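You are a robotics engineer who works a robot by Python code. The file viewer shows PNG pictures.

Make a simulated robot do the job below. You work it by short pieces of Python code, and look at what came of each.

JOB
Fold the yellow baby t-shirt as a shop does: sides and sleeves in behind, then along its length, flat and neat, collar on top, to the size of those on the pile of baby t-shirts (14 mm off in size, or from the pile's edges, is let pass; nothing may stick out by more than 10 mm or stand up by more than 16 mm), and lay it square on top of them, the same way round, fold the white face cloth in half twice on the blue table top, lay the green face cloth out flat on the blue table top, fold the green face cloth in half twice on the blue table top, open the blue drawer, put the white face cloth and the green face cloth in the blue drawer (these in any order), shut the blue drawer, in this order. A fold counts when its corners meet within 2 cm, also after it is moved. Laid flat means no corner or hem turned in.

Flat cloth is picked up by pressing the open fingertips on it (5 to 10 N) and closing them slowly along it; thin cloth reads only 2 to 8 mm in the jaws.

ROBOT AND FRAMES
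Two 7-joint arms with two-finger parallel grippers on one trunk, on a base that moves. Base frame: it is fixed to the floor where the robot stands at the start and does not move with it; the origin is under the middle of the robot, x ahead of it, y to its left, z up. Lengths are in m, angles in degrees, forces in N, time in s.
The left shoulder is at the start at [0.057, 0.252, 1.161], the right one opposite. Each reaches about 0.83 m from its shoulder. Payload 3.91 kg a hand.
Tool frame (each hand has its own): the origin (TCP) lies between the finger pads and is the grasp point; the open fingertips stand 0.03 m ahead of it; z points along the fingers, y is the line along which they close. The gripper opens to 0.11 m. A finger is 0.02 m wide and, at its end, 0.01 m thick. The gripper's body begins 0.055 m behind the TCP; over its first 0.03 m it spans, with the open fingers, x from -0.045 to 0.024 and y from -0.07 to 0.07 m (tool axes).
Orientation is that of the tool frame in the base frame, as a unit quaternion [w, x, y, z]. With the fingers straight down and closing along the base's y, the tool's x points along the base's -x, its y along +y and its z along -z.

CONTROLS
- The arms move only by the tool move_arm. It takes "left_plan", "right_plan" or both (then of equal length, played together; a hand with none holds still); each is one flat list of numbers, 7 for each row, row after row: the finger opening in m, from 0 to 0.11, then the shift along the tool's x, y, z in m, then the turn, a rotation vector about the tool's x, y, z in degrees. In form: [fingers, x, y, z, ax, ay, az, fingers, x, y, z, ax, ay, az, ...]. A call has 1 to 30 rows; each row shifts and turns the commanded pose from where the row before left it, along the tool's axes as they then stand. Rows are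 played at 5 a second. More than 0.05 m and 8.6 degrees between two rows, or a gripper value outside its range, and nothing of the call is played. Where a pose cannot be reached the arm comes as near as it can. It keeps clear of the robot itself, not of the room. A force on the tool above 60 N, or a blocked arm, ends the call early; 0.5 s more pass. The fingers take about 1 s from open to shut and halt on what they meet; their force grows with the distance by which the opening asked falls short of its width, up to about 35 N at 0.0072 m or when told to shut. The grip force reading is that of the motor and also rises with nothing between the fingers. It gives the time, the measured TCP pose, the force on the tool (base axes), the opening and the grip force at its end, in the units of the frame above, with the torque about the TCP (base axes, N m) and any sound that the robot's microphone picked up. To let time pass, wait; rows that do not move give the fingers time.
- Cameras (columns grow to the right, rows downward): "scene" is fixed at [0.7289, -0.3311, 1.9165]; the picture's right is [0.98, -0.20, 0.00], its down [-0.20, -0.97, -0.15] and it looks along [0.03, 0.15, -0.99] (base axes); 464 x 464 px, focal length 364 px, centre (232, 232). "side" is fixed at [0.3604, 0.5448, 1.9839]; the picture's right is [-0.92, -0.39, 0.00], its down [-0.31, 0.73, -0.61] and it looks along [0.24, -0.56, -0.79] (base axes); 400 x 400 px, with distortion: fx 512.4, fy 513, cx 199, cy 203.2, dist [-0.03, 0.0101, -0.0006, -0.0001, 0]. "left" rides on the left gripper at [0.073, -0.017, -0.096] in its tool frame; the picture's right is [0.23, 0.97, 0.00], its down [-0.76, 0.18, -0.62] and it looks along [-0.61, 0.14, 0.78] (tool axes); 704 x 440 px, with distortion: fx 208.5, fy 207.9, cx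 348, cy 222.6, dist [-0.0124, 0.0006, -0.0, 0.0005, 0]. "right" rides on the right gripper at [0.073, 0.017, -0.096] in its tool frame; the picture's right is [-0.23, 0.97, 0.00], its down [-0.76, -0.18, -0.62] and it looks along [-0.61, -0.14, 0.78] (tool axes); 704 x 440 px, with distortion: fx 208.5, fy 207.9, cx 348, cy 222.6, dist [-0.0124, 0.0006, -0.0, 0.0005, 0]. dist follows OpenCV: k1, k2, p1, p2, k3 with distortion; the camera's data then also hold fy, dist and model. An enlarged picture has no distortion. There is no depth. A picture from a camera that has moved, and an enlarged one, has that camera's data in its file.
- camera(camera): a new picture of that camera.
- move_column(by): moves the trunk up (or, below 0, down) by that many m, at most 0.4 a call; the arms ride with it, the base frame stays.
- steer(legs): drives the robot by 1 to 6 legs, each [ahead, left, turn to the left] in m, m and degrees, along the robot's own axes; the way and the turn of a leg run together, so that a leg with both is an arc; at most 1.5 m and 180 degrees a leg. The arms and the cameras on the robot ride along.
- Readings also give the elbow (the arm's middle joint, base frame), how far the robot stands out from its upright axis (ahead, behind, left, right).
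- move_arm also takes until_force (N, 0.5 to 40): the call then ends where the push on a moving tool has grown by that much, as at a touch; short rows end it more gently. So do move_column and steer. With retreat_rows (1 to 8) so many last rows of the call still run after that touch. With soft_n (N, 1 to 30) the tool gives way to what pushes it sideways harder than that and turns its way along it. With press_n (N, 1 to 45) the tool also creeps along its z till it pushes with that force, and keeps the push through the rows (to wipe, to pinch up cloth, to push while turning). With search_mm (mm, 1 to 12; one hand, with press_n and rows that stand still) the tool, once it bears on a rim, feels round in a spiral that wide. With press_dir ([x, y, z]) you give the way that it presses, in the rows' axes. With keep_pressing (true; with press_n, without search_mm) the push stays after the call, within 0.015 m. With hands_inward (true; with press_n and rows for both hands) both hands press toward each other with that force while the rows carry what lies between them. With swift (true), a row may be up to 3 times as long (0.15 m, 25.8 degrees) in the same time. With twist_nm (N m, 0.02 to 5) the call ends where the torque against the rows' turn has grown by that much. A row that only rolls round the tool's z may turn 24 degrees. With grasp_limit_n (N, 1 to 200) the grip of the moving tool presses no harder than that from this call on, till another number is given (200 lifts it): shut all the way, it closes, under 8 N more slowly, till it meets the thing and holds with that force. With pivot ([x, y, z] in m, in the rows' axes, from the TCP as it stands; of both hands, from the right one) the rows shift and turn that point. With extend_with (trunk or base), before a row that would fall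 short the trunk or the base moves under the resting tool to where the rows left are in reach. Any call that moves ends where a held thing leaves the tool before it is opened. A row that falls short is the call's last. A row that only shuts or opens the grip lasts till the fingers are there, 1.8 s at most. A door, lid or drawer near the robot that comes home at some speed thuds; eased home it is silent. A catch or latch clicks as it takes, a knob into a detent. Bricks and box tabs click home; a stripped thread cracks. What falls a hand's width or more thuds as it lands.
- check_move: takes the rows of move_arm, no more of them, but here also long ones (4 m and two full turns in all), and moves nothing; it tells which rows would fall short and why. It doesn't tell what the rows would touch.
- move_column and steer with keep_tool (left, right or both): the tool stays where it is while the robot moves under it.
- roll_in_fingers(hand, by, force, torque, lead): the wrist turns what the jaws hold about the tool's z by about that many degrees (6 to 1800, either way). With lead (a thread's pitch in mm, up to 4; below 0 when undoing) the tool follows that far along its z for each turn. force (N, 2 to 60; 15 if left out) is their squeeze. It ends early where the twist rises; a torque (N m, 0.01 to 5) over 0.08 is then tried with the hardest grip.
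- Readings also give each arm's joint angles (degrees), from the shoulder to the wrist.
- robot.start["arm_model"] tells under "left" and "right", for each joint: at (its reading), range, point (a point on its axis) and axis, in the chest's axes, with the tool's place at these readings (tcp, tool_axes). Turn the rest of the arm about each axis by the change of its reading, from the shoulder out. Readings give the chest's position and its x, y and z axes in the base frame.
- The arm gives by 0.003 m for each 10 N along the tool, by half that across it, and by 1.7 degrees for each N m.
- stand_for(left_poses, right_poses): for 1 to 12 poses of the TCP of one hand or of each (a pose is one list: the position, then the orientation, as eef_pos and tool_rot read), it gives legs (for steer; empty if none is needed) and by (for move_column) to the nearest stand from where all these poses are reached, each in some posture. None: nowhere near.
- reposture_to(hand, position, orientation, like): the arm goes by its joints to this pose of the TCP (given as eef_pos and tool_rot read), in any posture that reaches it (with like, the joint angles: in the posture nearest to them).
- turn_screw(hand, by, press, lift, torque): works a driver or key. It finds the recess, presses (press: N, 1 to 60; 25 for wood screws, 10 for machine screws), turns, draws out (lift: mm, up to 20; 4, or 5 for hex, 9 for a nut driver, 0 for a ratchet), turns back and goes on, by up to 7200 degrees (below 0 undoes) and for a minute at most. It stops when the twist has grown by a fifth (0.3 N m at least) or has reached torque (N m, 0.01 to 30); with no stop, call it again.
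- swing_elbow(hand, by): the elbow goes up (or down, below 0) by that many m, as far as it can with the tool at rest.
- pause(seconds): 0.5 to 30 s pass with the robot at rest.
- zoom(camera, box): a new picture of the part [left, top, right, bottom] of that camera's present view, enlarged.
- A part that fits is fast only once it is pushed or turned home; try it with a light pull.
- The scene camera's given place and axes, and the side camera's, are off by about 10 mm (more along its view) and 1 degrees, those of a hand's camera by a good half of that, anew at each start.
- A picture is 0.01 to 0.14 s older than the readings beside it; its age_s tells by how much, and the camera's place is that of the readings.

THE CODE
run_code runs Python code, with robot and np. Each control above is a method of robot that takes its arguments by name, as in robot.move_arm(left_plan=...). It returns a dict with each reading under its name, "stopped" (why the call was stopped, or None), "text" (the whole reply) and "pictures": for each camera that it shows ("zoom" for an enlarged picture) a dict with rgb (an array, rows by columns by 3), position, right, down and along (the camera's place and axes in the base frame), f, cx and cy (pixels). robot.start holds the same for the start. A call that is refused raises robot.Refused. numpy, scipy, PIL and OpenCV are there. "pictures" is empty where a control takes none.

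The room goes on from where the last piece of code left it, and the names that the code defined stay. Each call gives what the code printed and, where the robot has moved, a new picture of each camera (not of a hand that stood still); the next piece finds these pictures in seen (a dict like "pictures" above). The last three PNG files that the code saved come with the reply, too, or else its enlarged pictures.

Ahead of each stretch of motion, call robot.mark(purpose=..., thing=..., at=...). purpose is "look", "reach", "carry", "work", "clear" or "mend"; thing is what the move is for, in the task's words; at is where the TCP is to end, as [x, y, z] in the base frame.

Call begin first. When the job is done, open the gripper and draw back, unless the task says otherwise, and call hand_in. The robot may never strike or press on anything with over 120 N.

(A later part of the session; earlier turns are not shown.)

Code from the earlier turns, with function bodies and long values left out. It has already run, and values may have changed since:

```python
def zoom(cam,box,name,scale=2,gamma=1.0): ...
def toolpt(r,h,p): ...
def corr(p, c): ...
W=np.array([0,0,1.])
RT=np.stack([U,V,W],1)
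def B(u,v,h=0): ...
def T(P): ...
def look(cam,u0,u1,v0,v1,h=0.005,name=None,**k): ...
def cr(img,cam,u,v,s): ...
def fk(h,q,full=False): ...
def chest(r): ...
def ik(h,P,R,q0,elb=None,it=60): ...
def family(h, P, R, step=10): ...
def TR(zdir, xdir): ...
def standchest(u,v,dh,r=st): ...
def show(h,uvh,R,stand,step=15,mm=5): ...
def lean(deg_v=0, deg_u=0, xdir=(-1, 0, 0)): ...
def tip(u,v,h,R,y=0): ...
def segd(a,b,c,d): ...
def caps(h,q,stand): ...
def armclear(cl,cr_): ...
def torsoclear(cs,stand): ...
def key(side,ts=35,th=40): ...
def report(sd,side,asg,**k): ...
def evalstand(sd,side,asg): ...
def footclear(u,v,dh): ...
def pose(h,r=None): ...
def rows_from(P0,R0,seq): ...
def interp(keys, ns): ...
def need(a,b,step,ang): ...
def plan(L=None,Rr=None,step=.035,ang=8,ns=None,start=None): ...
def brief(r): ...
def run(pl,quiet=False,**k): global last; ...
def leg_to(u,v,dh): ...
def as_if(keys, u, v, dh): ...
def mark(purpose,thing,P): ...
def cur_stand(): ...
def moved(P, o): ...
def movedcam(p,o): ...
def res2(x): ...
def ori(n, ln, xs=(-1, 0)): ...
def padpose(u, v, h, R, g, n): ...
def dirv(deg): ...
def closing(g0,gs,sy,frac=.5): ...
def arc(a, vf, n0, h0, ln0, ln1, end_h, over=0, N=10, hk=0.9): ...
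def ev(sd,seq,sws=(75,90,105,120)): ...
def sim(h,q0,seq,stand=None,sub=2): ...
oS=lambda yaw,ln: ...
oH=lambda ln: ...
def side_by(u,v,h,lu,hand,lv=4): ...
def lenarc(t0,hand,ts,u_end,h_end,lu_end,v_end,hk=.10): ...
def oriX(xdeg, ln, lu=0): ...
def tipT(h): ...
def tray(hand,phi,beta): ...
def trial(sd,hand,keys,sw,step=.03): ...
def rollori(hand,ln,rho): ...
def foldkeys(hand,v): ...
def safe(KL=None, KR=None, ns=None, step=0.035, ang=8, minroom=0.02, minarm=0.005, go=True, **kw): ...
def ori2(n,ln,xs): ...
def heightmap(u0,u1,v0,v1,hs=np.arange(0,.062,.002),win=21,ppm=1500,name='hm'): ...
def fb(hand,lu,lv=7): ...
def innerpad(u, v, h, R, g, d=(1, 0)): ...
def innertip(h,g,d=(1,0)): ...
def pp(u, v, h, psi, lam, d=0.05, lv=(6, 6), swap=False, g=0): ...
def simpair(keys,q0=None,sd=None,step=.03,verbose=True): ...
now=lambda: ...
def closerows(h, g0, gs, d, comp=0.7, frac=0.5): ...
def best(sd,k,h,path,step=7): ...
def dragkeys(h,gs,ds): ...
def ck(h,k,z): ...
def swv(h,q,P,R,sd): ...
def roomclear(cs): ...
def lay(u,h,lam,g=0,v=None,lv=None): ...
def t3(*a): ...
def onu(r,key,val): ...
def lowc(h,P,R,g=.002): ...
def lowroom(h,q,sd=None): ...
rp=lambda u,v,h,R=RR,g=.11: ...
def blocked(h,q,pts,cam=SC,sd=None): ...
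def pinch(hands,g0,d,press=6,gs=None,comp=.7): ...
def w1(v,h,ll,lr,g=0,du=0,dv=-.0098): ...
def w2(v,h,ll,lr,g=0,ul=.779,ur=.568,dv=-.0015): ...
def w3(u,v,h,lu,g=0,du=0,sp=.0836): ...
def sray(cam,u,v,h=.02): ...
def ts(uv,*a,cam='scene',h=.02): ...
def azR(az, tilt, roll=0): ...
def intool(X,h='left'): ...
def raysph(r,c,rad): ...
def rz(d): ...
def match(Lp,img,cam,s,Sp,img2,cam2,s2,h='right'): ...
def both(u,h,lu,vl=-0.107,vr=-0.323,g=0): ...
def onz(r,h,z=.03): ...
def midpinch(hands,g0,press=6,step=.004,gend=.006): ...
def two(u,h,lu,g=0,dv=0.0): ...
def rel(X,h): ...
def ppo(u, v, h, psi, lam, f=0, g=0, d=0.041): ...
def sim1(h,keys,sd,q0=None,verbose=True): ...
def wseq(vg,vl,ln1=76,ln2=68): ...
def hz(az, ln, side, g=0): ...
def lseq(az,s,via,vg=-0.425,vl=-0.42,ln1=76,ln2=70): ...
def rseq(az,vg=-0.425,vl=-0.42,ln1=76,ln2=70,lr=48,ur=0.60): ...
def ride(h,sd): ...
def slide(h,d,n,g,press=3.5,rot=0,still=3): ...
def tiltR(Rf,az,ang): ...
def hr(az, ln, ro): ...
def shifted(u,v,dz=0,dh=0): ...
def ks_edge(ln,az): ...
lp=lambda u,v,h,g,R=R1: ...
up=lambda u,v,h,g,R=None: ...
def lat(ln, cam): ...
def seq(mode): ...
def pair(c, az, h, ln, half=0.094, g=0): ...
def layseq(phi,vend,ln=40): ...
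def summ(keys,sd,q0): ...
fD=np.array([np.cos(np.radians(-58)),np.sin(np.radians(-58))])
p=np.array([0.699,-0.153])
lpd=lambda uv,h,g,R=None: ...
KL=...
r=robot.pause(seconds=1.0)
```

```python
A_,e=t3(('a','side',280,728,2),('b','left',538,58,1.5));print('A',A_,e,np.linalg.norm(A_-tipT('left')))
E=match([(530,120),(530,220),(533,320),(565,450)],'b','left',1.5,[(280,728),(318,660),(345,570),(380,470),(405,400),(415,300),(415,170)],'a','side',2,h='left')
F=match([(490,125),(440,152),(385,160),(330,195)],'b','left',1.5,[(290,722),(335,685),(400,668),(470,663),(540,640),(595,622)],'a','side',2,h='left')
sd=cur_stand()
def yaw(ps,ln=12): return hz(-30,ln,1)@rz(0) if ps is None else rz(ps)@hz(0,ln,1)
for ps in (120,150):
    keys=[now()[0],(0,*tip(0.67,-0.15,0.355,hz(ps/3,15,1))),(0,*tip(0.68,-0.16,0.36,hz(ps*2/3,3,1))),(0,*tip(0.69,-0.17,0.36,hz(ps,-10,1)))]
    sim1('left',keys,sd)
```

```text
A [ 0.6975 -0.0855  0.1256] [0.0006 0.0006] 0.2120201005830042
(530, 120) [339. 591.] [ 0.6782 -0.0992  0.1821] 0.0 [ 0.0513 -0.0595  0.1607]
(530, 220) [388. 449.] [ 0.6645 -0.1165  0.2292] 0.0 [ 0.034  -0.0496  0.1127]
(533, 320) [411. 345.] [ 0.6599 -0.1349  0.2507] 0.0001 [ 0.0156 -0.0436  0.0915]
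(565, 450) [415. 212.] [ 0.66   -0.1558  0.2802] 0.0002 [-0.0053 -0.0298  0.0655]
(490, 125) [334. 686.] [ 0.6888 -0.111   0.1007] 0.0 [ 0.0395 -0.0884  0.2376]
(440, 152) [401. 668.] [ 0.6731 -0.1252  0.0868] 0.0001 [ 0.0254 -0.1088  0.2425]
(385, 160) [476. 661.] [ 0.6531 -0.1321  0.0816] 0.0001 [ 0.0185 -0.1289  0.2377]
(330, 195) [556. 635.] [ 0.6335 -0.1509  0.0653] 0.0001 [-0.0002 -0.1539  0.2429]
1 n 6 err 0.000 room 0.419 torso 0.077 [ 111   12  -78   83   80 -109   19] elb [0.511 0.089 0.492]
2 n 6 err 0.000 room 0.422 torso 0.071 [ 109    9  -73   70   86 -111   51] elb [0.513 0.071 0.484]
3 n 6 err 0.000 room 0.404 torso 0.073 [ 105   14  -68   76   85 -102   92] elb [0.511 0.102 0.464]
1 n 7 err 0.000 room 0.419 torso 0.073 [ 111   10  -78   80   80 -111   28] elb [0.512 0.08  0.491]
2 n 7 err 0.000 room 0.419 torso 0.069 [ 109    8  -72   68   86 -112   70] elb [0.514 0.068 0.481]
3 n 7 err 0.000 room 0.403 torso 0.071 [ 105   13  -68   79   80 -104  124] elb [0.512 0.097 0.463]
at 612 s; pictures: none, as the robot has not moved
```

```python
def vz(az,ln,cam=-1):  # jaws close horizontally; camera below (-1) or above (+1)
    a=np.radians(az);t=np.radians(ln);f=np.array([np.cos(a),np.sin(a),0])
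    return TR(np.sin(t)*f-np.cos(t)*W,cam*(np.cos(t)*f+np.sin(t)*W))
KL=[(0,*tip(0.68,-0.15,0.355,hz(50,15,1))),(0,*tip(0.70,-0.16,0.36,hz(100,5,1))),(0,*tip(0.715,-0.17,0.35,hz(150,-3,1)))]
for az,ln in [(20,52),(35,55)]:
    RA=vz(az,ln)
    KR=[(0.045,*tip(0.585,-0.35,0.16,hz(25,47,-1)@rz(30*np.sign((hz(25,47,-1).T@RA)[1,0])))),(0.05,*tip(0.58,-0.31,0.17,hz(25,50,-1)@rz(60*np.sign((hz(25,47,-1).T@RA)[1,0])))),(0.05,*tip(0.585,-0.265,0.175,RA))]
    more=[[KL[-1],(0,*tip(0.668,-0.208,0.135,RA))],[(0,*tip(0.73,-0.14,0.32,hz(75,8,1))),(0,*tip(0.70,-0.27,0.19,hz(20,40,-1)@rz(45*np.sign((hz(25,47,-1).T@RA)[1,0]))))],both(0.75,0.275,-20,-0.115,-0.33)]
    simpair([now()]+[list(x) for x in zip(KL,KR)]+more)
```

```text
1 n 7 err 0.000 0.000 arm 0.209 room 0.024 torso 0.071 [ 111    9  -78   78   80 -111   26] [ 52  53 -62 136  21 -67  -8]
2 n 7 err 0.000 0.000 arm 0.213 room 0.001 torso 0.060 [ 110    4  -73   60   84 -112   65] [ 45  43 -56 137  15 -74  18]
3 n 7 err 0.000 0.000 arm 0.216 room 0.007 torso 0.060 [ 107    6  -70   62   81 -107  115] [ 37  26 -51 134   2 -84  42]
4 n 4 err 0.000 0.000 arm 0.155 room 0.090 torso 0.066 [ 107    6  -70   62   81 -107  115] [ 44  15 -53 110   2 -73  41]
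5 n 10 err 0.000 0.000 arm 0.112 room 0.090 torso 0.061 [ 108    5  -78   57   80 -107   36] [ 67  27 -59 109  32 -81   0]
6 n 10 err 0.000 0.000 arm 0.080 room 0.096 torso 0.066 [105  21 -84  82  72 -87 -29] [ 90  22 -62  85  57 -99 -38]
1 n 7 err 0.000 0.000 arm 0.209 room 0.024 torso 0.071 [ 111    9  -78   78   80 -111   26] [ 52  53 -62 136  21 -67  -8]
2 n 7 err 0.000 0.000 arm 0.213 room 0.001 torso 0.060 [ 110    4  -73   60   84 -112   65] [ 45  43 -56 137  15 -74  18]
3 n 7 err 0.000 0.000 arm 0.216 room 0.003 torso 0.060 [ 107    6  -70   62   81 -107  115] [ 38  36 -49 133  16 -67  33]
4 n 4 err 0.000 0.000 arm 0.162 room 0.040 torso 0.066 [ 107    6  -70   62   81 -107  115] [ 46  23 -53 111  16 -58  28]
5 n 10 err 0.000 0.000 arm 0.112 room 0.082 torso 0.061 [ 108    5  -78   57   80 -107   36] [ 68  28 -62 109  33 -80   1]
6 n 10 err 0.000 0.000 arm 0.079 room 0.097 torso 0.066 [105  21 -84  82  72 -87 -29] [ 91  23 -64  85  58 -98 -37]
at 612 s; pictures: none, as the robot has not moved
```

```python
KL=[(0,*tip(0.68,-0.14,0.355,hz(50,15,1))),(0,*tip(0.70,-0.135,0.36,hz(100,5,1))),(0,*tip(0.715,-0.13,0.335,hz(150,-3,1)))]
s_=np.sign((hz(25,47,-1).T@vz(20,52))[1,0])
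KR=[(0.045,*tip(0.585,-0.34,0.17,hz(22,46,-1))),(0.05,*tip(0.58,-0.29,0.19,hz(20,47,-1)@rz(20*s_))),(0.05,*tip(0.575,-0.24,0.21,hz(20,48,-1)@rz(50*s_)))]
simpair([now()]+[list(x) for x in zip(KL,KR)]+[[KL[-1],(0.05,*tip(0.60,-0.19,0.18,vz(20,52)))]]);
```

```text
1 n 7 err 0.000 0.000 arm 0.186 room 0.039 torso 0.075 [ 111   11  -78   79   80 -111   25] [ 60  51 -70 137  21 -73 -30]
2 n 7 err 0.000 0.000 arm 0.186 room 0.028 torso 0.070 [ 110    8  -73   63   84 -113   65] [ 58  38 -66 137  17 -86 -11]
3 n 7 err 0.000 0.000 arm 0.188 room 0.039 torso 0.071 [ 105   13  -70   69   81 -106  114] [ 52  24 -60 135  11 -96  12]
4 n 6 err 0.000 0.000 arm 0.180 room 0.101 torso 0.064 [ 105   13  -70   69   81 -106  114] [ 40  11 -54 124  -4 -88  39]
at 612 s; pictures: none, as the robot has not moved
```

```python
r=safe(KL,KR,ns=[7,7,8])
r=robot.pause(seconds=1.5);last=r
zoom('right',[200,100,500,290],'b',scale=1.5,gamma=0.9);
zoom('scene',[150,120,250,220],'c',scale=1.5,gamma=1.0);
zoom('left',[180,40,460,260],'a',scale=1.5,gamma=0.8);
```

```text
hand room 0.169 rows 22 room 0.028 arm 0.186 every row is in reach OK
left tip [ 0.7147 -0.1303  0.3349] z [ 0.05 -0.03 -1.  ] x [-0.5  -0.86  0.  ] open 0.0025 grip 34.8 F [ 0.1 -0.3 -0.3] 
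    q [114.7, 15.0, -87.6, 68.9, 96.0, -95.2, 114.6] elb [0.506 0.108 0.507]
right tip [ 0.5743 -0.2387  0.2102] z [ 0.7   0.26 -0.67] x [-0.26 -0.78 -0.57] open 0.0487 grip 0.0 F [ 0.5 -0.   0.3] 
    q [51.8, 23.3, -59.3, 134.7, 10.7, -96.5, 10.9] elb [ 0.381 -0.561  0.206]
t 617.5 stopped None stand [ 0.15  -0.202] -0.2 chest [ 0.161 -0.2    0.453] [-0.482, 0.032]
["left joints allow a turn about the tool's z of: [280.0, -60.0]", "right joints allow a turn about the tool's z of: [110.0, -280.0]", 'stops so far: 3']
at 620 s; pictures: scene, right, left, side, b.png, c.png, a.png
```

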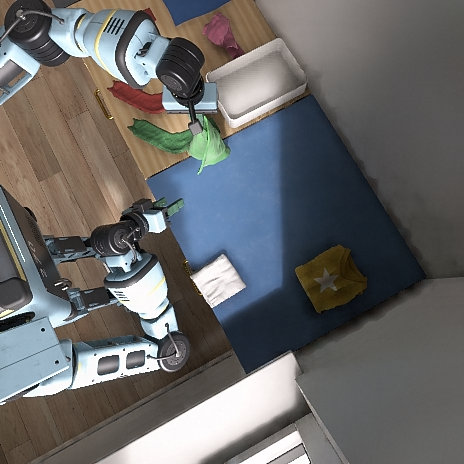

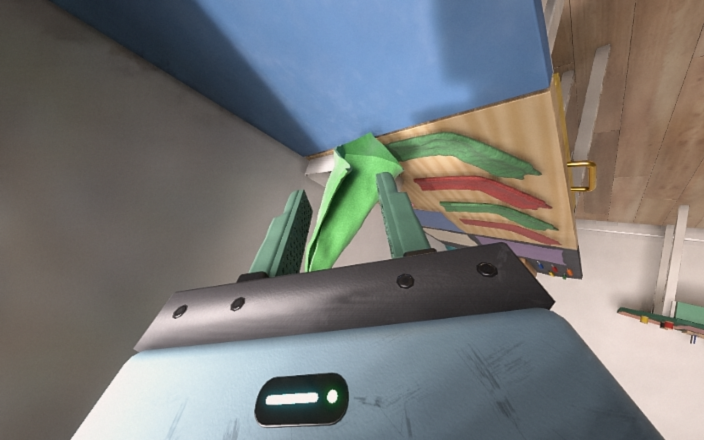

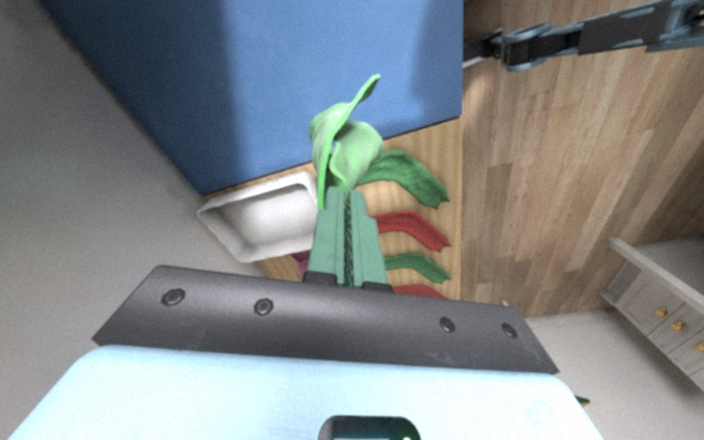

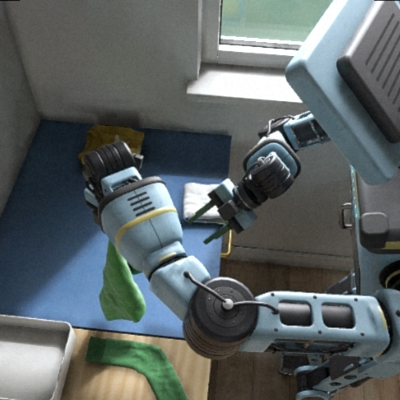

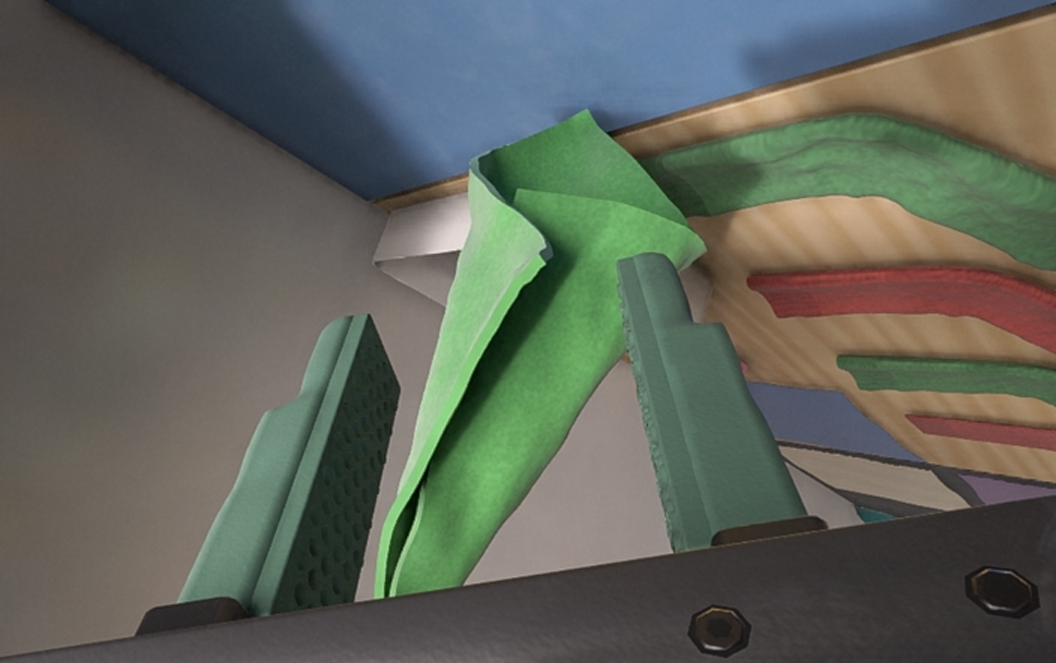

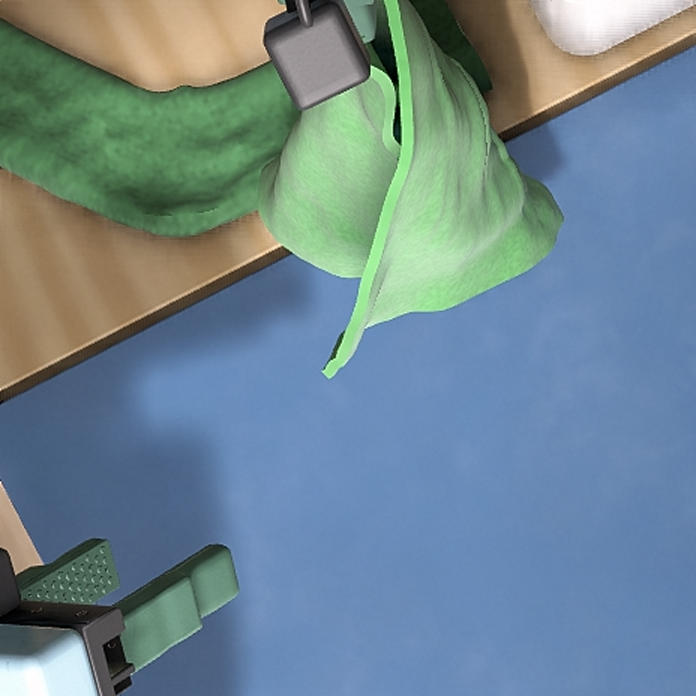

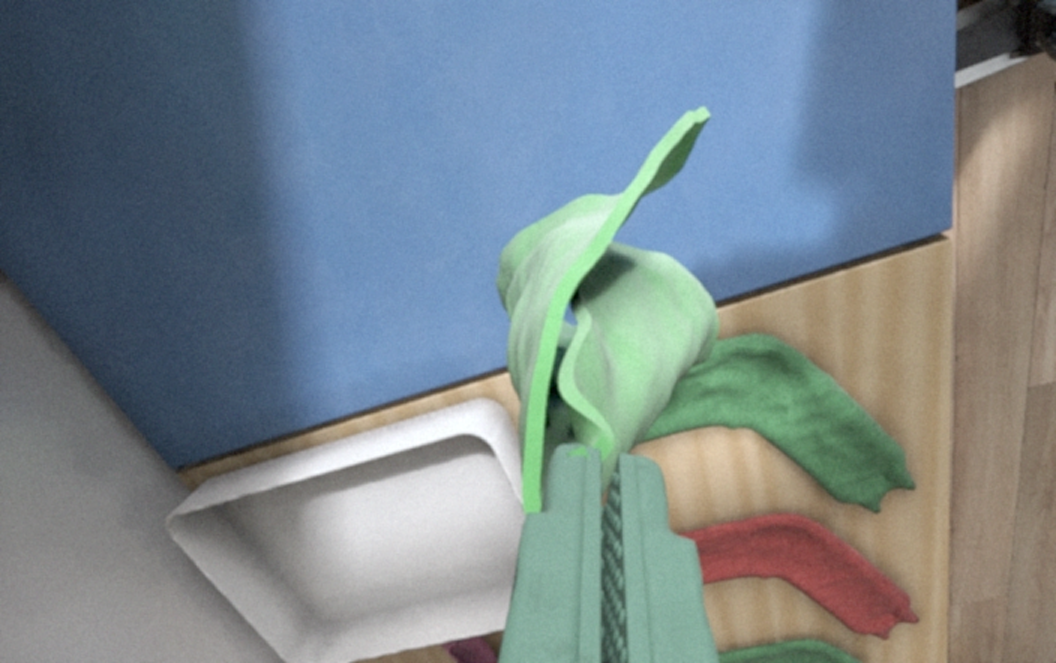

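```python
print('A r/s',t3(('b','right',546,260,1.5),('c','scene',329,374,1.5)),'r/l',t3(('b','right',546,260,1.5),('a','left',701,113,1.5)),'l/s',t3(('c','scene',329,374,1.5),('a','left',701,113,1.5)))
E=match([(525,280),(500,318),(470,375),(440,445)],'b','right',1.5,[(701,113),(660,155),(622,210),(590,255),(560,295),(545,360),(533,450)],'a','left',1.5)
F=match([(533,235),(510,210),(485,185),(473,162)],'b','right',1.5,[(335,368),(352,350),(366,326),(400,315),(445,309),(490,288)],'c','scene',1.5)
```

```text
A r/s (array([ 0.664 , -0.1746,  0.1529]), array([0., 0.])) r/l (array([ 0.6636, -0.1788,  0.1536]), array([0.0033, 0.0033])) l/s (array([ 0.6647, -0.1817,  0.1708]), array([0.002, 0.002]))
(525, 280) [558. 305.] [ 0.7506 -0.1238  0.1299] 0.0001 [-0.0897 -0.0139  0.2362]
(500, 318) [597. 245.] [ 0.7188 -0.1499  0.1637] 0.0 [-0.0803 -0.0237  0.1847]
(470, 375) [689. 125.] [ 0.673  -0.1823  0.202 ] 0.0 [-0.065  -0.0299  0.1188]
(440, 445) [600. 241.] [ 0.7103 -0.1612  0.2267] 0.0 [-0.1052 -0.0546  0.1338]
(533, 235) [402. 315.] [ 0.7047 -0.1578  0.1288] 0.0 [-0.0506 -0.0021  0.1962]
(510, 210) [454. 305.] [ 0.7275 -0.1594  0.1145] 0.0001 [-0.0472 -0.0114  0.2213]
(485, 185) [490. 288.] [ 0.7477 -0.1603  0.1022] 0.0046 [-0.0447 -0.0195  0.2434]
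(473, 162) [490. 288.] [ 0.7498 -0.1637  0.096 ] 0.0101 [-0.039  -0.0199  0.2481]
at 620 s; pictures: none, as the robot has not moved
```

```python
RA=vz(32,55);A_=np.array([0.664,-0.175,0.153]);zt=RT.T@RA[:,2];xt=RT.T@RA[:,0]
gp=A_+0.020*zt-0.009*xt
mark('reach','green face cloth: second corner',B(*(gp-0.03*zt)))
KR=[(0.048,*tip(*(gp-0.06*zt),RA)),(0.044,*tip(*(gp-0.024*zt),RA))]
r=safe(None,KR,ns=[6,3])
zoom('right',[270,110,440,260],'b',scale=1.5,gamma=0.9);
zoom('scene',[175,145,225,195],'c',scale=1.5,gamma=1.0);
```

```text
hand room 0.157 rows 9 room 0.098 arm 0.139 every row is in reach OK
left tip [ 0.7146 -0.1302  0.3349] z [ 0.05 -0.03 -1.  ] x [-0.5  -0.86  0.  ] open 0.0025 grip 35.1 F [-0.   0.2 -0.2] 
    q [114.8, 15.0, -87.6, 69.0, 96.1, -95.2, 114.6] elb [0.506 0.108 0.507]
right tip [ 0.6655 -0.1743  0.1625] z [ 0.69  0.43 -0.58] x [-0.49 -0.3  -0.82] open 0.0456 grip 0.1 F [-0.1 -0.4  0.2] 
    q [44.0, 13.3, -49.5, 110.9, 9.8, -68.0, 27.1] elb [ 0.357 -0.508  0.171]
t 622.2 stopped None stand [ 0.15  -0.202] -0.2 chest [ 0.161 -0.2    0.453] [-0.482, 0.032]
["right joints allow a turn about the tool's z of: [70.0, -310.0]", 'stops so far: 3']
at 622 s; pictures: scene, right, side, b.png, c.png
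```

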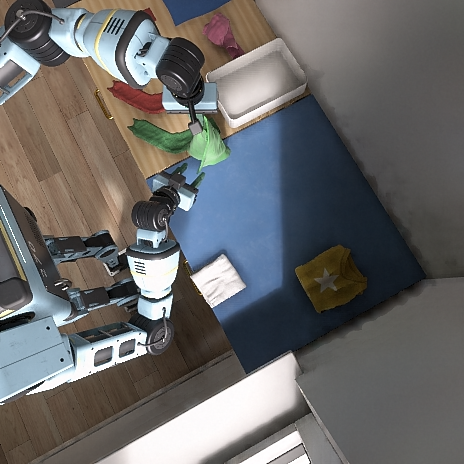

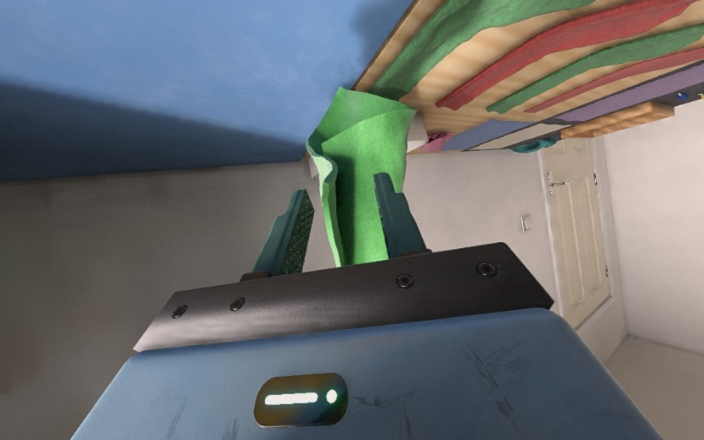

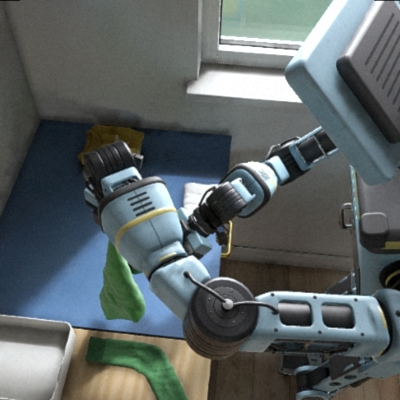

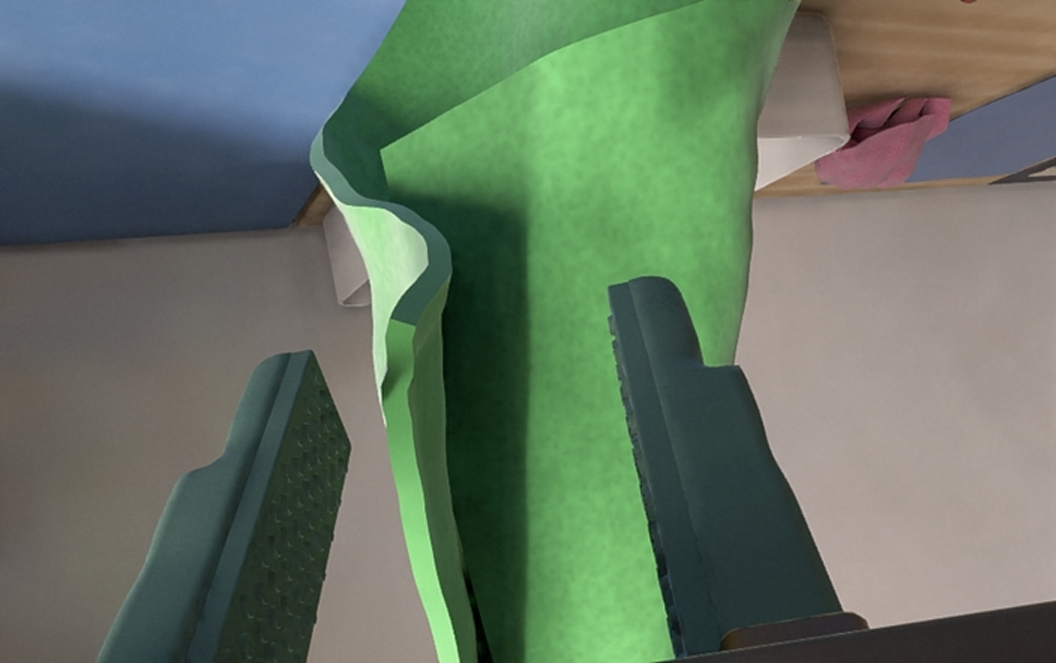

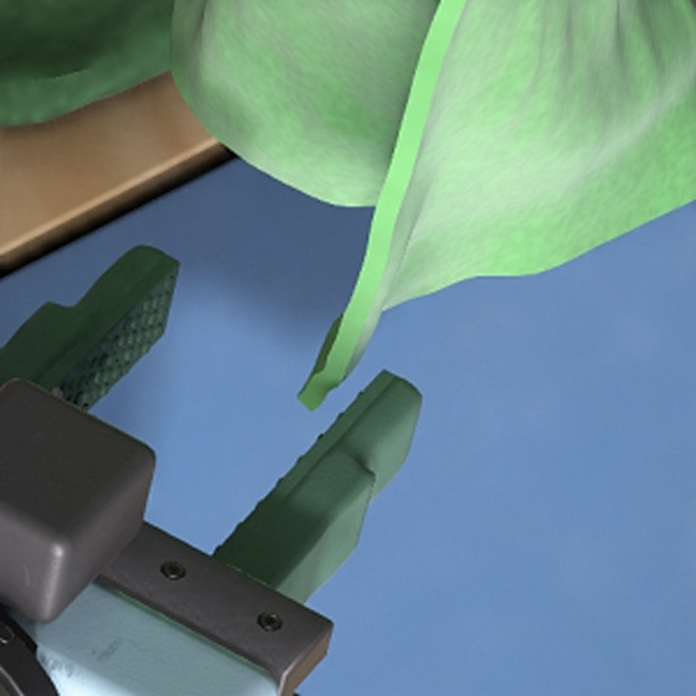

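```python
X,e=t3(('b','right',403,322,1.5),('c','scene',308,403,1.5));print(X,e,intool(X,'right'))
Y,e=t3(('b','right',311,350,1.5),('c','scene',385,371,1.5));print('fingertip check',intool(Y,'right'),e)
```

```text
[ 0.6646 -0.1804  0.1544] [0.0048 0.0048] [ 0.0089 -0.0047  0.0315]
fingertip check [ 0.0015 -0.0192  0.0399] [0.0091 0.0091]
at 622 s; pictures: none, as the robot has not moved
```

```python
yt=RT.T@RA[:,1];gp2=gp-0.004*yt-0.002*zt+0.001*xt
KR=[(0.04,*tip(*gp2,RA)),(0.015,*tip(*gp2,RA)),(0,*tip(*gp2,RA))]
r=safe(None,KR,ns=[3,3,3])
zoom('right',[270,110,440,260],'b',scale=1.5,gamma=0.9);
KL=[(0,*tip(0.735,-0.115,0.325,hz(100,3,1))),(0,*tip(0.75,-0.11,0.305,hz(50,10,1))),both(0.77,0.285,-20,-0.117,-0.33)[0]]
KR=[(0,*tip(0.70,-0.225,0.175,hz(25,45,-1)@rz(62*s_))),(0,*tip(0.735,-0.275,0.22,hz(12,33,-1)@rz(32*s_))),both(0.77,0.285,-20,-0.117,-0.322)[1]]
for a,b in zip(KL,KR): print(np.linalg.norm(a[1]+0.03*a[2][:,2]-b[1]-0.03*b[2][:,2]).round(3))
simpair([now()]+[list(x) for x in zip(KL,KR)]);
```

```text
hand room 0.143 rows 9 room 0.149 arm 0.133 every row is in reach OK
left tip [ 0.7147 -0.1301  0.3349] z [ 0.05 -0.03 -1.  ] x [-0.5  -0.86  0.  ] open 0.0025 grip 35.0 F [-0.1 -0.1 -0.2] 
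    q [114.8, 15.0, -87.6, 69.0, 96.0, -95.2, 114.6] elb [0.506 0.108 0.507]
right tip [ 0.683  -0.1687  0.1496] z [ 0.7   0.43 -0.57] x [-0.48 -0.3  -0.82] open 0.0036 grip 4.9 F [-0.  -0.1  0.5] 
    q [44.6, 12.2, -49.6, 105.9, 9.4, -63.7, 26.3] elb [ 0.359 -0.501  0.172]
t 629.7 stopped None stand [ 0.15  -0.202] -0.2 chest [ 0.161 -0.2    0.453] [-0.482, 0.032]
["right joints allow a turn about the tool's z of: [70.0, -310.0]", 'stops so far: 3']
0.189
0.186
0.205
1 n 7 err 0.000 0.000 arm 0.136 room 0.115 torso 0.072 [ 114   10  -89   57   95 -100   57] [ 58  19 -54 107  22 -77   8]
2 n 7 err 0.000 0.000 arm 0.077 room 0.114 torso 0.071 [113  10 -92  61  88 -96  10] [ 74  20 -56  98  37 -91 -13]
3 n 7 err 0.000 0.000 arm 0.075 room 0.142 torso 0.076 [112  18 -93  76  80 -80 -31] [  90   18  -57   78   53 -100  -43]
at 630 s; pictures: scene, right, side, b.png
```

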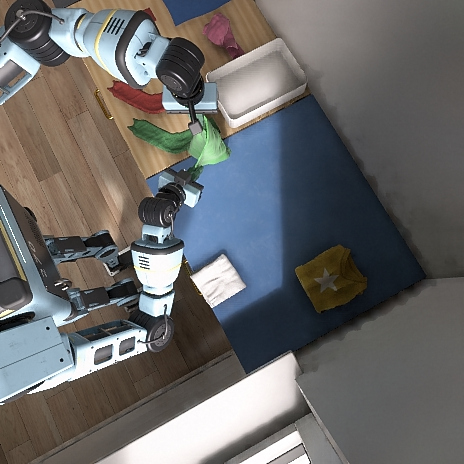

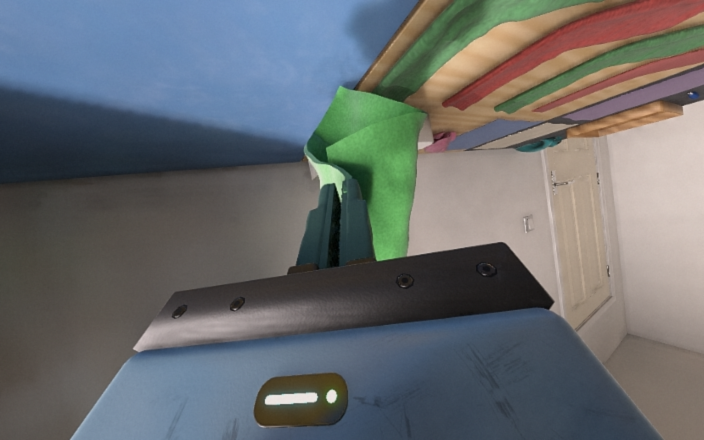

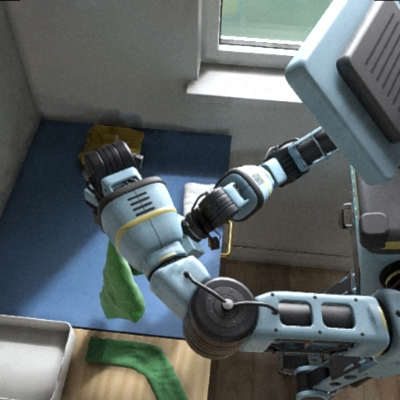

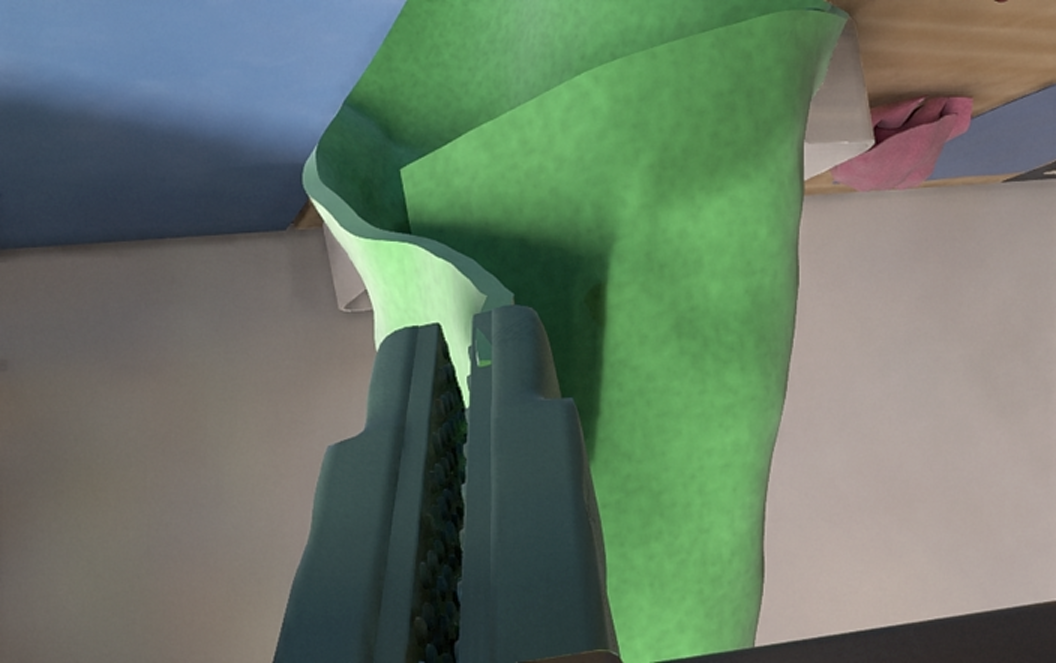

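```python
print(last['text'][:1500])
r=robot.pause(seconds=0.5);last=r;brief(r)
zoom('scene',[175,145,225,195],'c',scale=1.5,gamma=1.0);
```

```text
time: 629.7
left_eef_pos: [0.7202, 0.0824, 1.1457]
left_tool_rot: [0.017, -0.619, 0.785, -0.022]
left_contact_force: [-0.1, -0.1, -0.2]
left_mean force: [-0.11, 0.1, -0.14]
left_torque: [-0.01, 0.01, -0.07]
left_opening: 0.0025
left_grip_force: 35.0
left_joint angles: [114.8, 15.0, -87.6, 69.0, 96.0, -95.2, 114.6]
left_elbow: [0.4531, 0.2491, 1.2878]
right_eef_pos: [0.6863, 0.0174, 0.9475]
right_tool_rot: [0.424, -0.365, 0.807, 0.191]
right_contact_force: [0.0, -0.1, 0.5]
right_mean force: [0.02, 0.08, 0.48]
right_torque: [-0.04, 0.04, 0.0]
right_opening: 0.0036
right_grip_force: 4.9
right_joint angles: [44.6, 12.2, -49.6, 105.9, 9.4, -63.7, 26.3]
right_elbow: [0.4889, -0.376, 0.9531]
right joints allow a turn about the tool's z of: [70.0, -310.0]
trunk travel left (down, up): [-0.482, 0.032]
robot x, y, heading: [0.2023, -0.1502, 16.6]
stands out: [0.62, 0.28, 0.38, 0.37]
chest position: [0.2117, -0.1451, 1.2342]
chest axes: [[0.9275, 0.2746, -0.2537], [-0.2839, 0.9589, 0.0], [0.2432, 0.072, 0.9673]]
stops so far: 3
left tip [ 0.7147 -0.1301  0.3349] z [ 0.05 -0.03 -1.  ] x [-0.5  -0.86  0.  ] open 0.0025 grip 35.0 F [ 0.   0.  -0.2] 
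    q [114.8, 15.0, -87.6, 69.0, 96.1, -95.2, 114.6] elb [0.506 0.108 0.507]
right tip [ 0.683  -0.1687  0.1496] z [ 0.7   0.43 -0.57] x [-0.48 -0.3  -0.82] open 0.0036 grip 4.4 F [0.2 0.2 0.4] 
    q [44.6, 12.2, -49.6, 105.9, 9.4, -63.7, 26.3] elb [ 0.359 -0.501  0.172]
t 630.2 stopped None stand [ 0.15  -0.202] -0.2 chest [ 0.161 -0.2    0.453] [-0.482, 0.032]
['stops so far: 3']
at 630 s; pictures: scene, side, c.png
```

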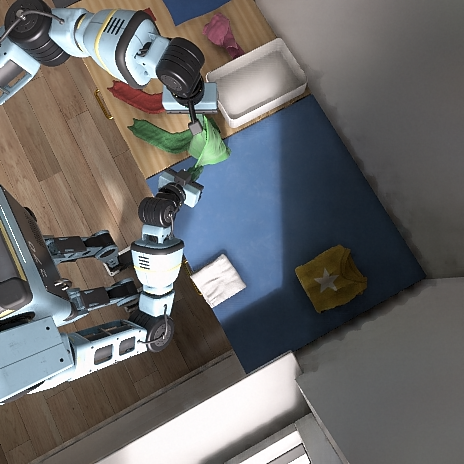

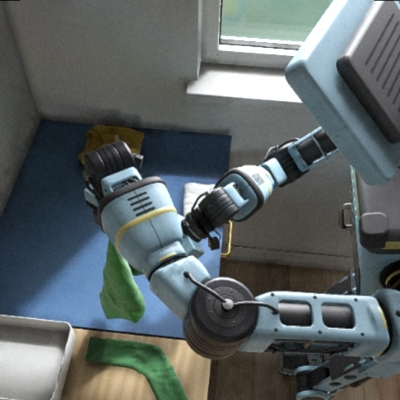

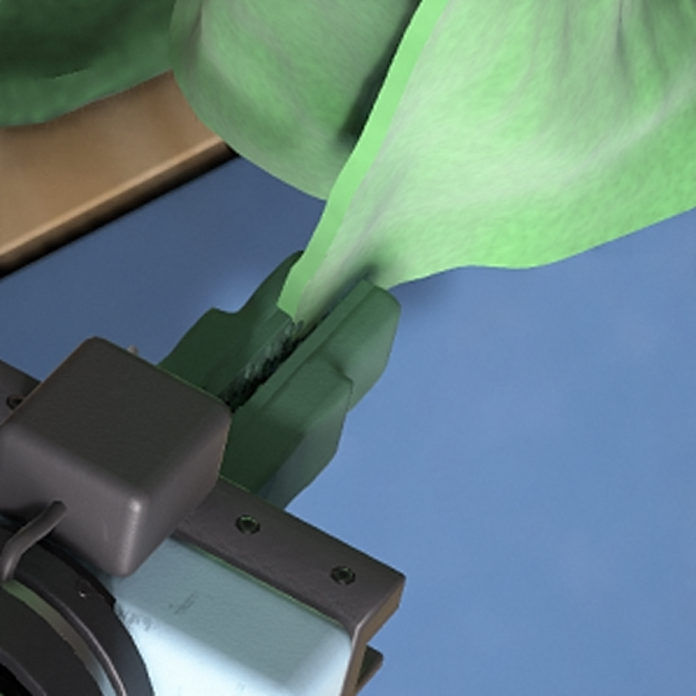

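```python
mark('work','green face cloth: lay it out flat',B(0.76,-0.22,0.31))
r=safe(KL,KR,ns=[7,7,8])
r=robot.pause(seconds=0.8);last=r
zoom('scene',[170,100,290,240],'c',scale=1.5,gamma=1.0);
zoom('right',[100,20,600,300],'b',scale=1.5,gamma=0.9);
zoom('side',[60,170,200,330],'a',scale=2,gamma=0.8);
```

```text
hand room 0.148 rows 22 room 0.114 arm 0.075 every row is in reach OK
left tip [ 0.7701 -0.1174  0.2892] z [ 0.34 -0.01 -0.94] x [ 0.    1.   -0.01] open 0.0025 grip 34.8 F [-1.  -0.4  0.3] 
    q [111.4, 18.4, -92.3, 75.7, 79.3, -80.6, -31.2] elb [0.505 0.126 0.485]
right tip [ 0.7699 -0.3211  0.2844] z [ 0.34  0.   -0.94] x [ 0. -1. -0.] open 0.0036 grip 4.8 F [-0.3 -0.   0. ] 
    q [89.2, 17.1, -56.5, 78.2, 52.1, -100.8, -43.1] elb [ 0.497 -0.528  0.377]
t 635.1 stopped None stand [ 0.15  -0.202] -0.2 chest [ 0.161 -0.2    0.453] [-0.482, 0.032]
["left joints allow a turn about the tool's z of: [140.0, -250.0]", "right joints allow a turn about the tool's z of: [240.0, -130.0]", 'stops so far: 3']
at 636 s; pictures: scene, right, left, side, c.png, b.png, a.png
```

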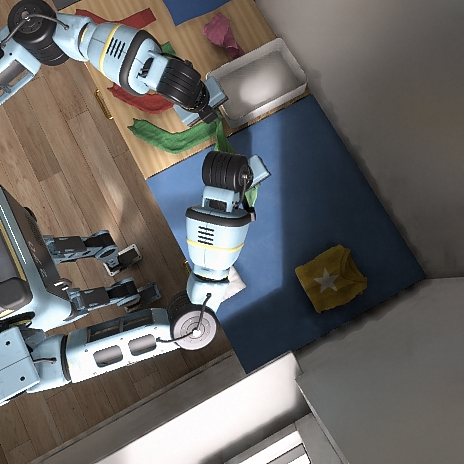

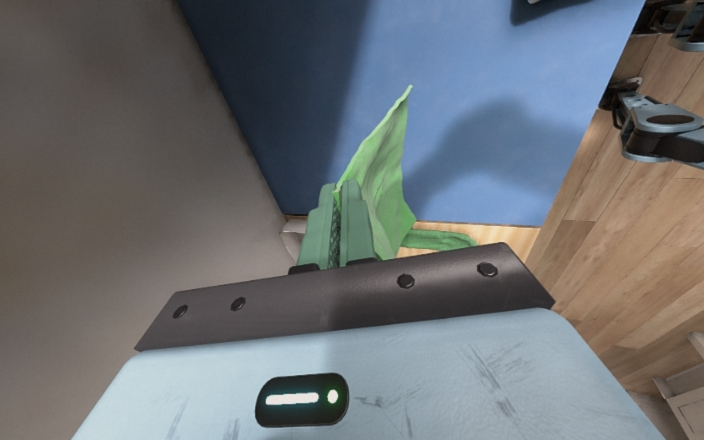

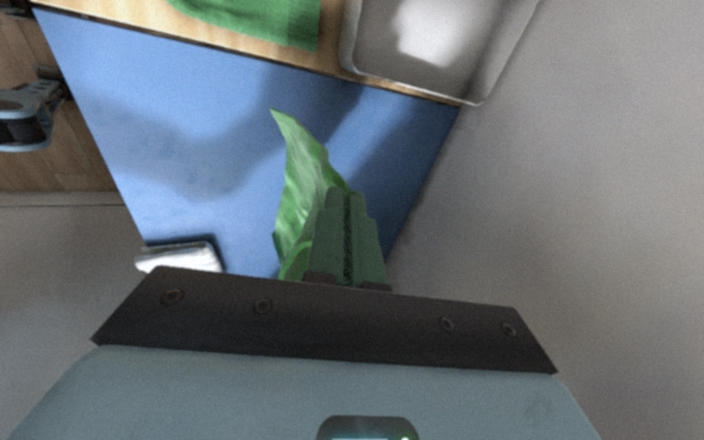

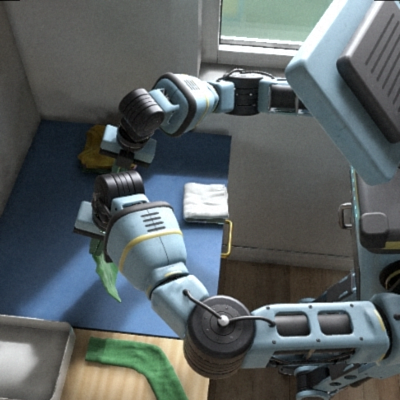

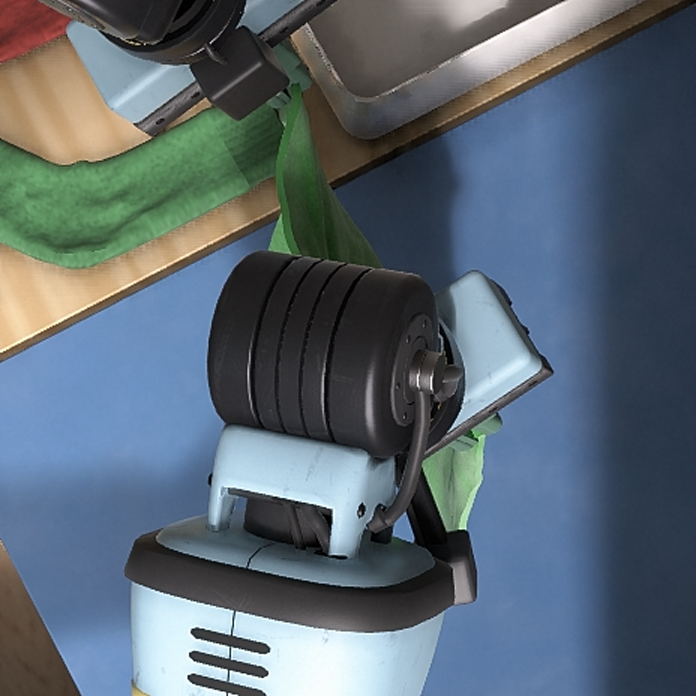

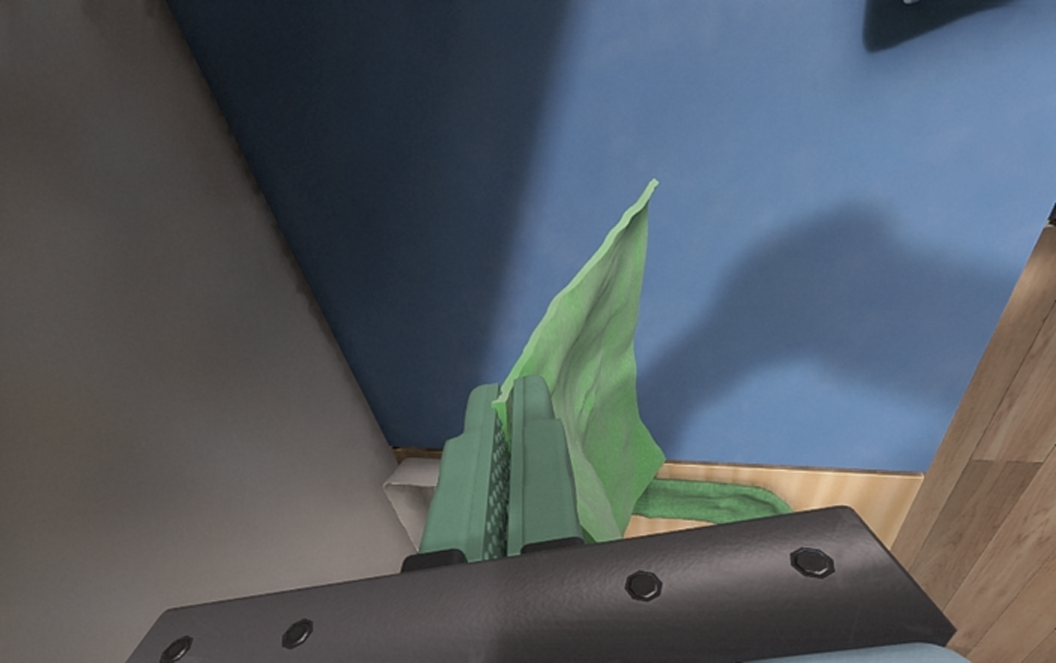

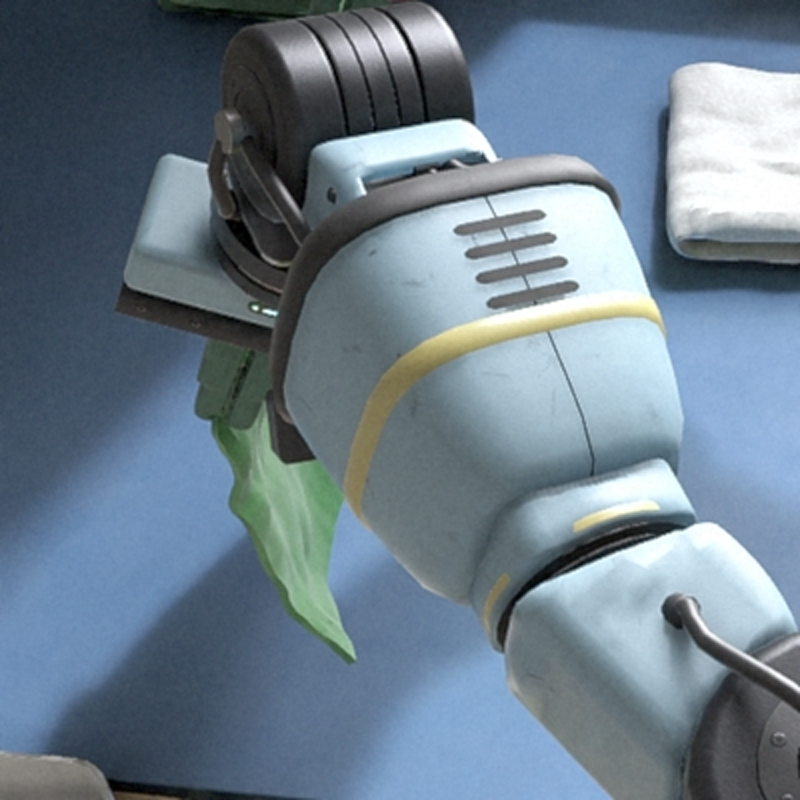

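```python
vl,vr=-0.113,-0.336
S=[both(0.82,0.275,-20,vl,vr),both(0.845,0.255,-22,vl,vr),both(0.78,0.21,-24,vl,vr),both(0.70,0.135,-30,vl,vr),both(0.62,0.06,-42,vl,vr),both(0.553,0.018,-56,vl,vr)]
simpair([now()]+S+[both(0.505,0.03,-56,vl,vr,0.03)]);
```

```text
1 n 2 err 0.000 0.000 arm 0.116 room 0.212 torso 0.079 [110  12 -92  58  80 -78 -42] [ 92  13 -57  62  51 -94 -52]
2 n 2 err 0.000 0.000 arm 0.123 room 0.232 torso 0.072 [107   9 -93  51  78 -74 -46] [ 92  11 -58  55  49 -88 -55]
3 n 3 err 0.000 0.000 arm 0.123 room 0.156 torso 0.079 [105  19 -97  78  71 -72 -27] [ 81  21 -59  81  46 -91 -43]
4 n 4 err 0.000 0.000 arm 0.123 room 0.084 torso 0.103 [ 100   26 -104  100   51  -70   -4] [ 68  30 -64 103  34 -87 -29]
5 n 4 err 0.000 0.000 arm 0.123 room 0.034 torso 0.115 [  89   26 -114  114   20  -79   19] [ 53  36 -74 117   6 -81 -15]
6 n 3 err 0.000 0.000 arm 0.123 room 0.021 torso 0.104 [  77   21 -124  115   -6  -94   32] [ 40  38 -83 118 -26 -79  -1]
7 n 2 err 0.000 0.000 arm 0.123 room 0.014 torso 0.071 [  74   20 -126  122   -9 -103   32] [ 36  39 -85 125 -31 -84  -1]
at 636 s; pictures: none, as the robot has not moved
```

```python
S=[both(0.82,0.275,-20,vl,vr),both(0.845,0.255,-22,vl,vr),both(0.78,0.21,-24,vl,vr),both(0.70,0.135,-28,vl,vr),both(0.62,0.06,-36,vl,vr),both(0.556,0.017,-47,vl,vr)]
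simpair([now()]+S+[both(0.525,0.035,-45,vl,vr,0.03),both(0.55,0.08,-25,vl,vr,0.03)]);
```

```text
1 n 2 err 0.000 0.000 arm 0.116 room 0.212 torso 0.079 [110  12 -92  58  80 -78 -42] [ 92  13 -57  62  51 -94 -52]
2 n 2 err 0.000 0.000 arm 0.123 room 0.232 torso 0.072 [107   9 -93  51  78 -74 -46] [ 92  11 -58  55  49 -88 -55]
3 n 3 err 0.000 0.000 arm 0.123 room 0.156 torso 0.079 [105  19 -97  78  71 -72 -27] [ 81  21 -59  81  46 -91 -43]
4 n 4 err 0.000 0.000 arm 0.123 room 0.087 torso 0.103 [ 100   25 -104   99   54  -70   -6] [ 69  29 -64 102  36 -88 -30]
5 n 4 err 0.000 0.000 arm 0.123 room 0.039 torso 0.115 [  90   26 -112  112   29  -76   15] [ 55  35 -72 115  15 -83 -17]
6 n 3 err 0.000 0.000 arm 0.123 room 0.021 torso 0.109 [  80   23 -121  117    5  -88   28] [ 43  38 -80 120 -12 -80  -6]
7 n 2 err 0.000 0.000 arm 0.123 room 0.015 torso 0.104 [  80   24 -120  124    7  -93   28] [ 42  39 -80 127 -11 -86  -7]
8 n 3 err 0.000 0.000 arm 0.123 room 0.017 torso 0.114 [  90   29 -107  123   41  -82   14] [ 53  36 -68 126  26 -96 -17]
at 636 s; pictures: none, as the robot has not moved
```

```python
vl,vr=-0.102,-0.325
def b2(u,h,ln,azr=0,g=0): return [(g,*tip(u,vl,h+.004,hz(0,ln,1))),(g,*tip(u,vr,h,hz(azr,ln,-1)))]
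S=[b2(0.82,0.275,20),b2(0.845,0.255,22),b2(0.78,0.21,24),b2(0.70,0.135,28,-3),b2(0.62,0.06,38,-7),b2(0.558,0.017,50,-10)]
simpair([now()]+S+[b2(0.528,0.035,48,-10,0.03),b2(0.57,0.08,25,-5,0.03)]);
```

```text
1 n 2 err 0.000 0.000 arm 0.117 room 0.216 torso 0.083 [110  14 -92  60  80 -78 -42] [ 92  12 -57  61  51 -94 -52]
2 n 2 err 0.000 0.000 arm 0.123 room 0.240 torso 0.076 [107  10 -93  52  78 -74 -46] [ 92   9 -58  54  49 -87 -55]
3 n 3 err 0.000 0.000 arm 0.123 room 0.163 torso 0.083 [105  21 -97  79  71 -72 -27] [ 82  19 -60  80  46 -91 -42]
4 n 4 err 0.000 0.000 arm 0.118 room 0.097 torso 0.106 [ 100   27 -103  100   54  -70   -7] [ 69  27 -65 101  35 -90 -26]
5 n 4 err 0.000 0.000 arm 0.107 room 0.058 torso 0.116 [  89   28 -112  114   25  -76   15] [ 56  31 -74 114  10 -89 -10]
6 n 3 err 0.000 0.000 arm 0.094 room 0.054 torso 0.112 [  78   25 -121  117    0  -89   28] [ 46  31 -84 116 -16 -91   3]
7 n 2 err 0.000 0.000 arm 0.094 room 0.050 torso 0.102 [  79   26 -121  124    1  -94   28] [ 45  32 -84 122 -15 -97   2]
8 n 3 err 0.000 0.000 arm 0.101 room 0.045 torso 0.115 [  91   31 -107  120   42  -79   10] [ 55  32 -68 121  26 -98 -14]
at 636 s; pictures: none, as the robot has not moved
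```

```python
r=safe([s[0] for s in S],[s[1] for s in S],ns=[4,2,3,4,4,4])
look('scene',0.50,0.86,-0.40,-0.04,h=0.003,name='c');
```

```text
hand room 0.057 rows 21 room 0.053 arm 0.094 every row is in reach OK
left tip [ 0.5575 -0.1009  0.0214] z [ 0.76 -0.   -0.64] x [0. 1. 0.] open 0.0025 grip 35.0 F [-2.2 -1.2  0.5] 
    q [78.7, 25.3, -121.4, 117.4, -0.4, -88.8, 28.1] elb [0.455 0.17  0.297]
right tip [ 0.5581 -0.3258  0.0168] z [ 0.75 -0.13 -0.64] x [-0.18 -0.98 -0.  ] open 0.0036 grip 4.6 F [0.3 0.2 0.1] 
    q [46.4, 30.9, -84.9, 115.6, -15.7, -91.1, 3.6] elb [ 0.339 -0.598  0.194]
t 640.6 stopped None stand [ 0.15  -0.202] -0.2 chest [ 0.161 -0.2    0.453] [-0.482, 0.032]
["left joints allow a turn about the tool's z of: [230.0, -220.0]", "right joints allow a turn about the tool's z of: [190.0, -230.0]", 'stops so far: 3']
at 641 s; pictures: scene, right, left, side, c.png
```

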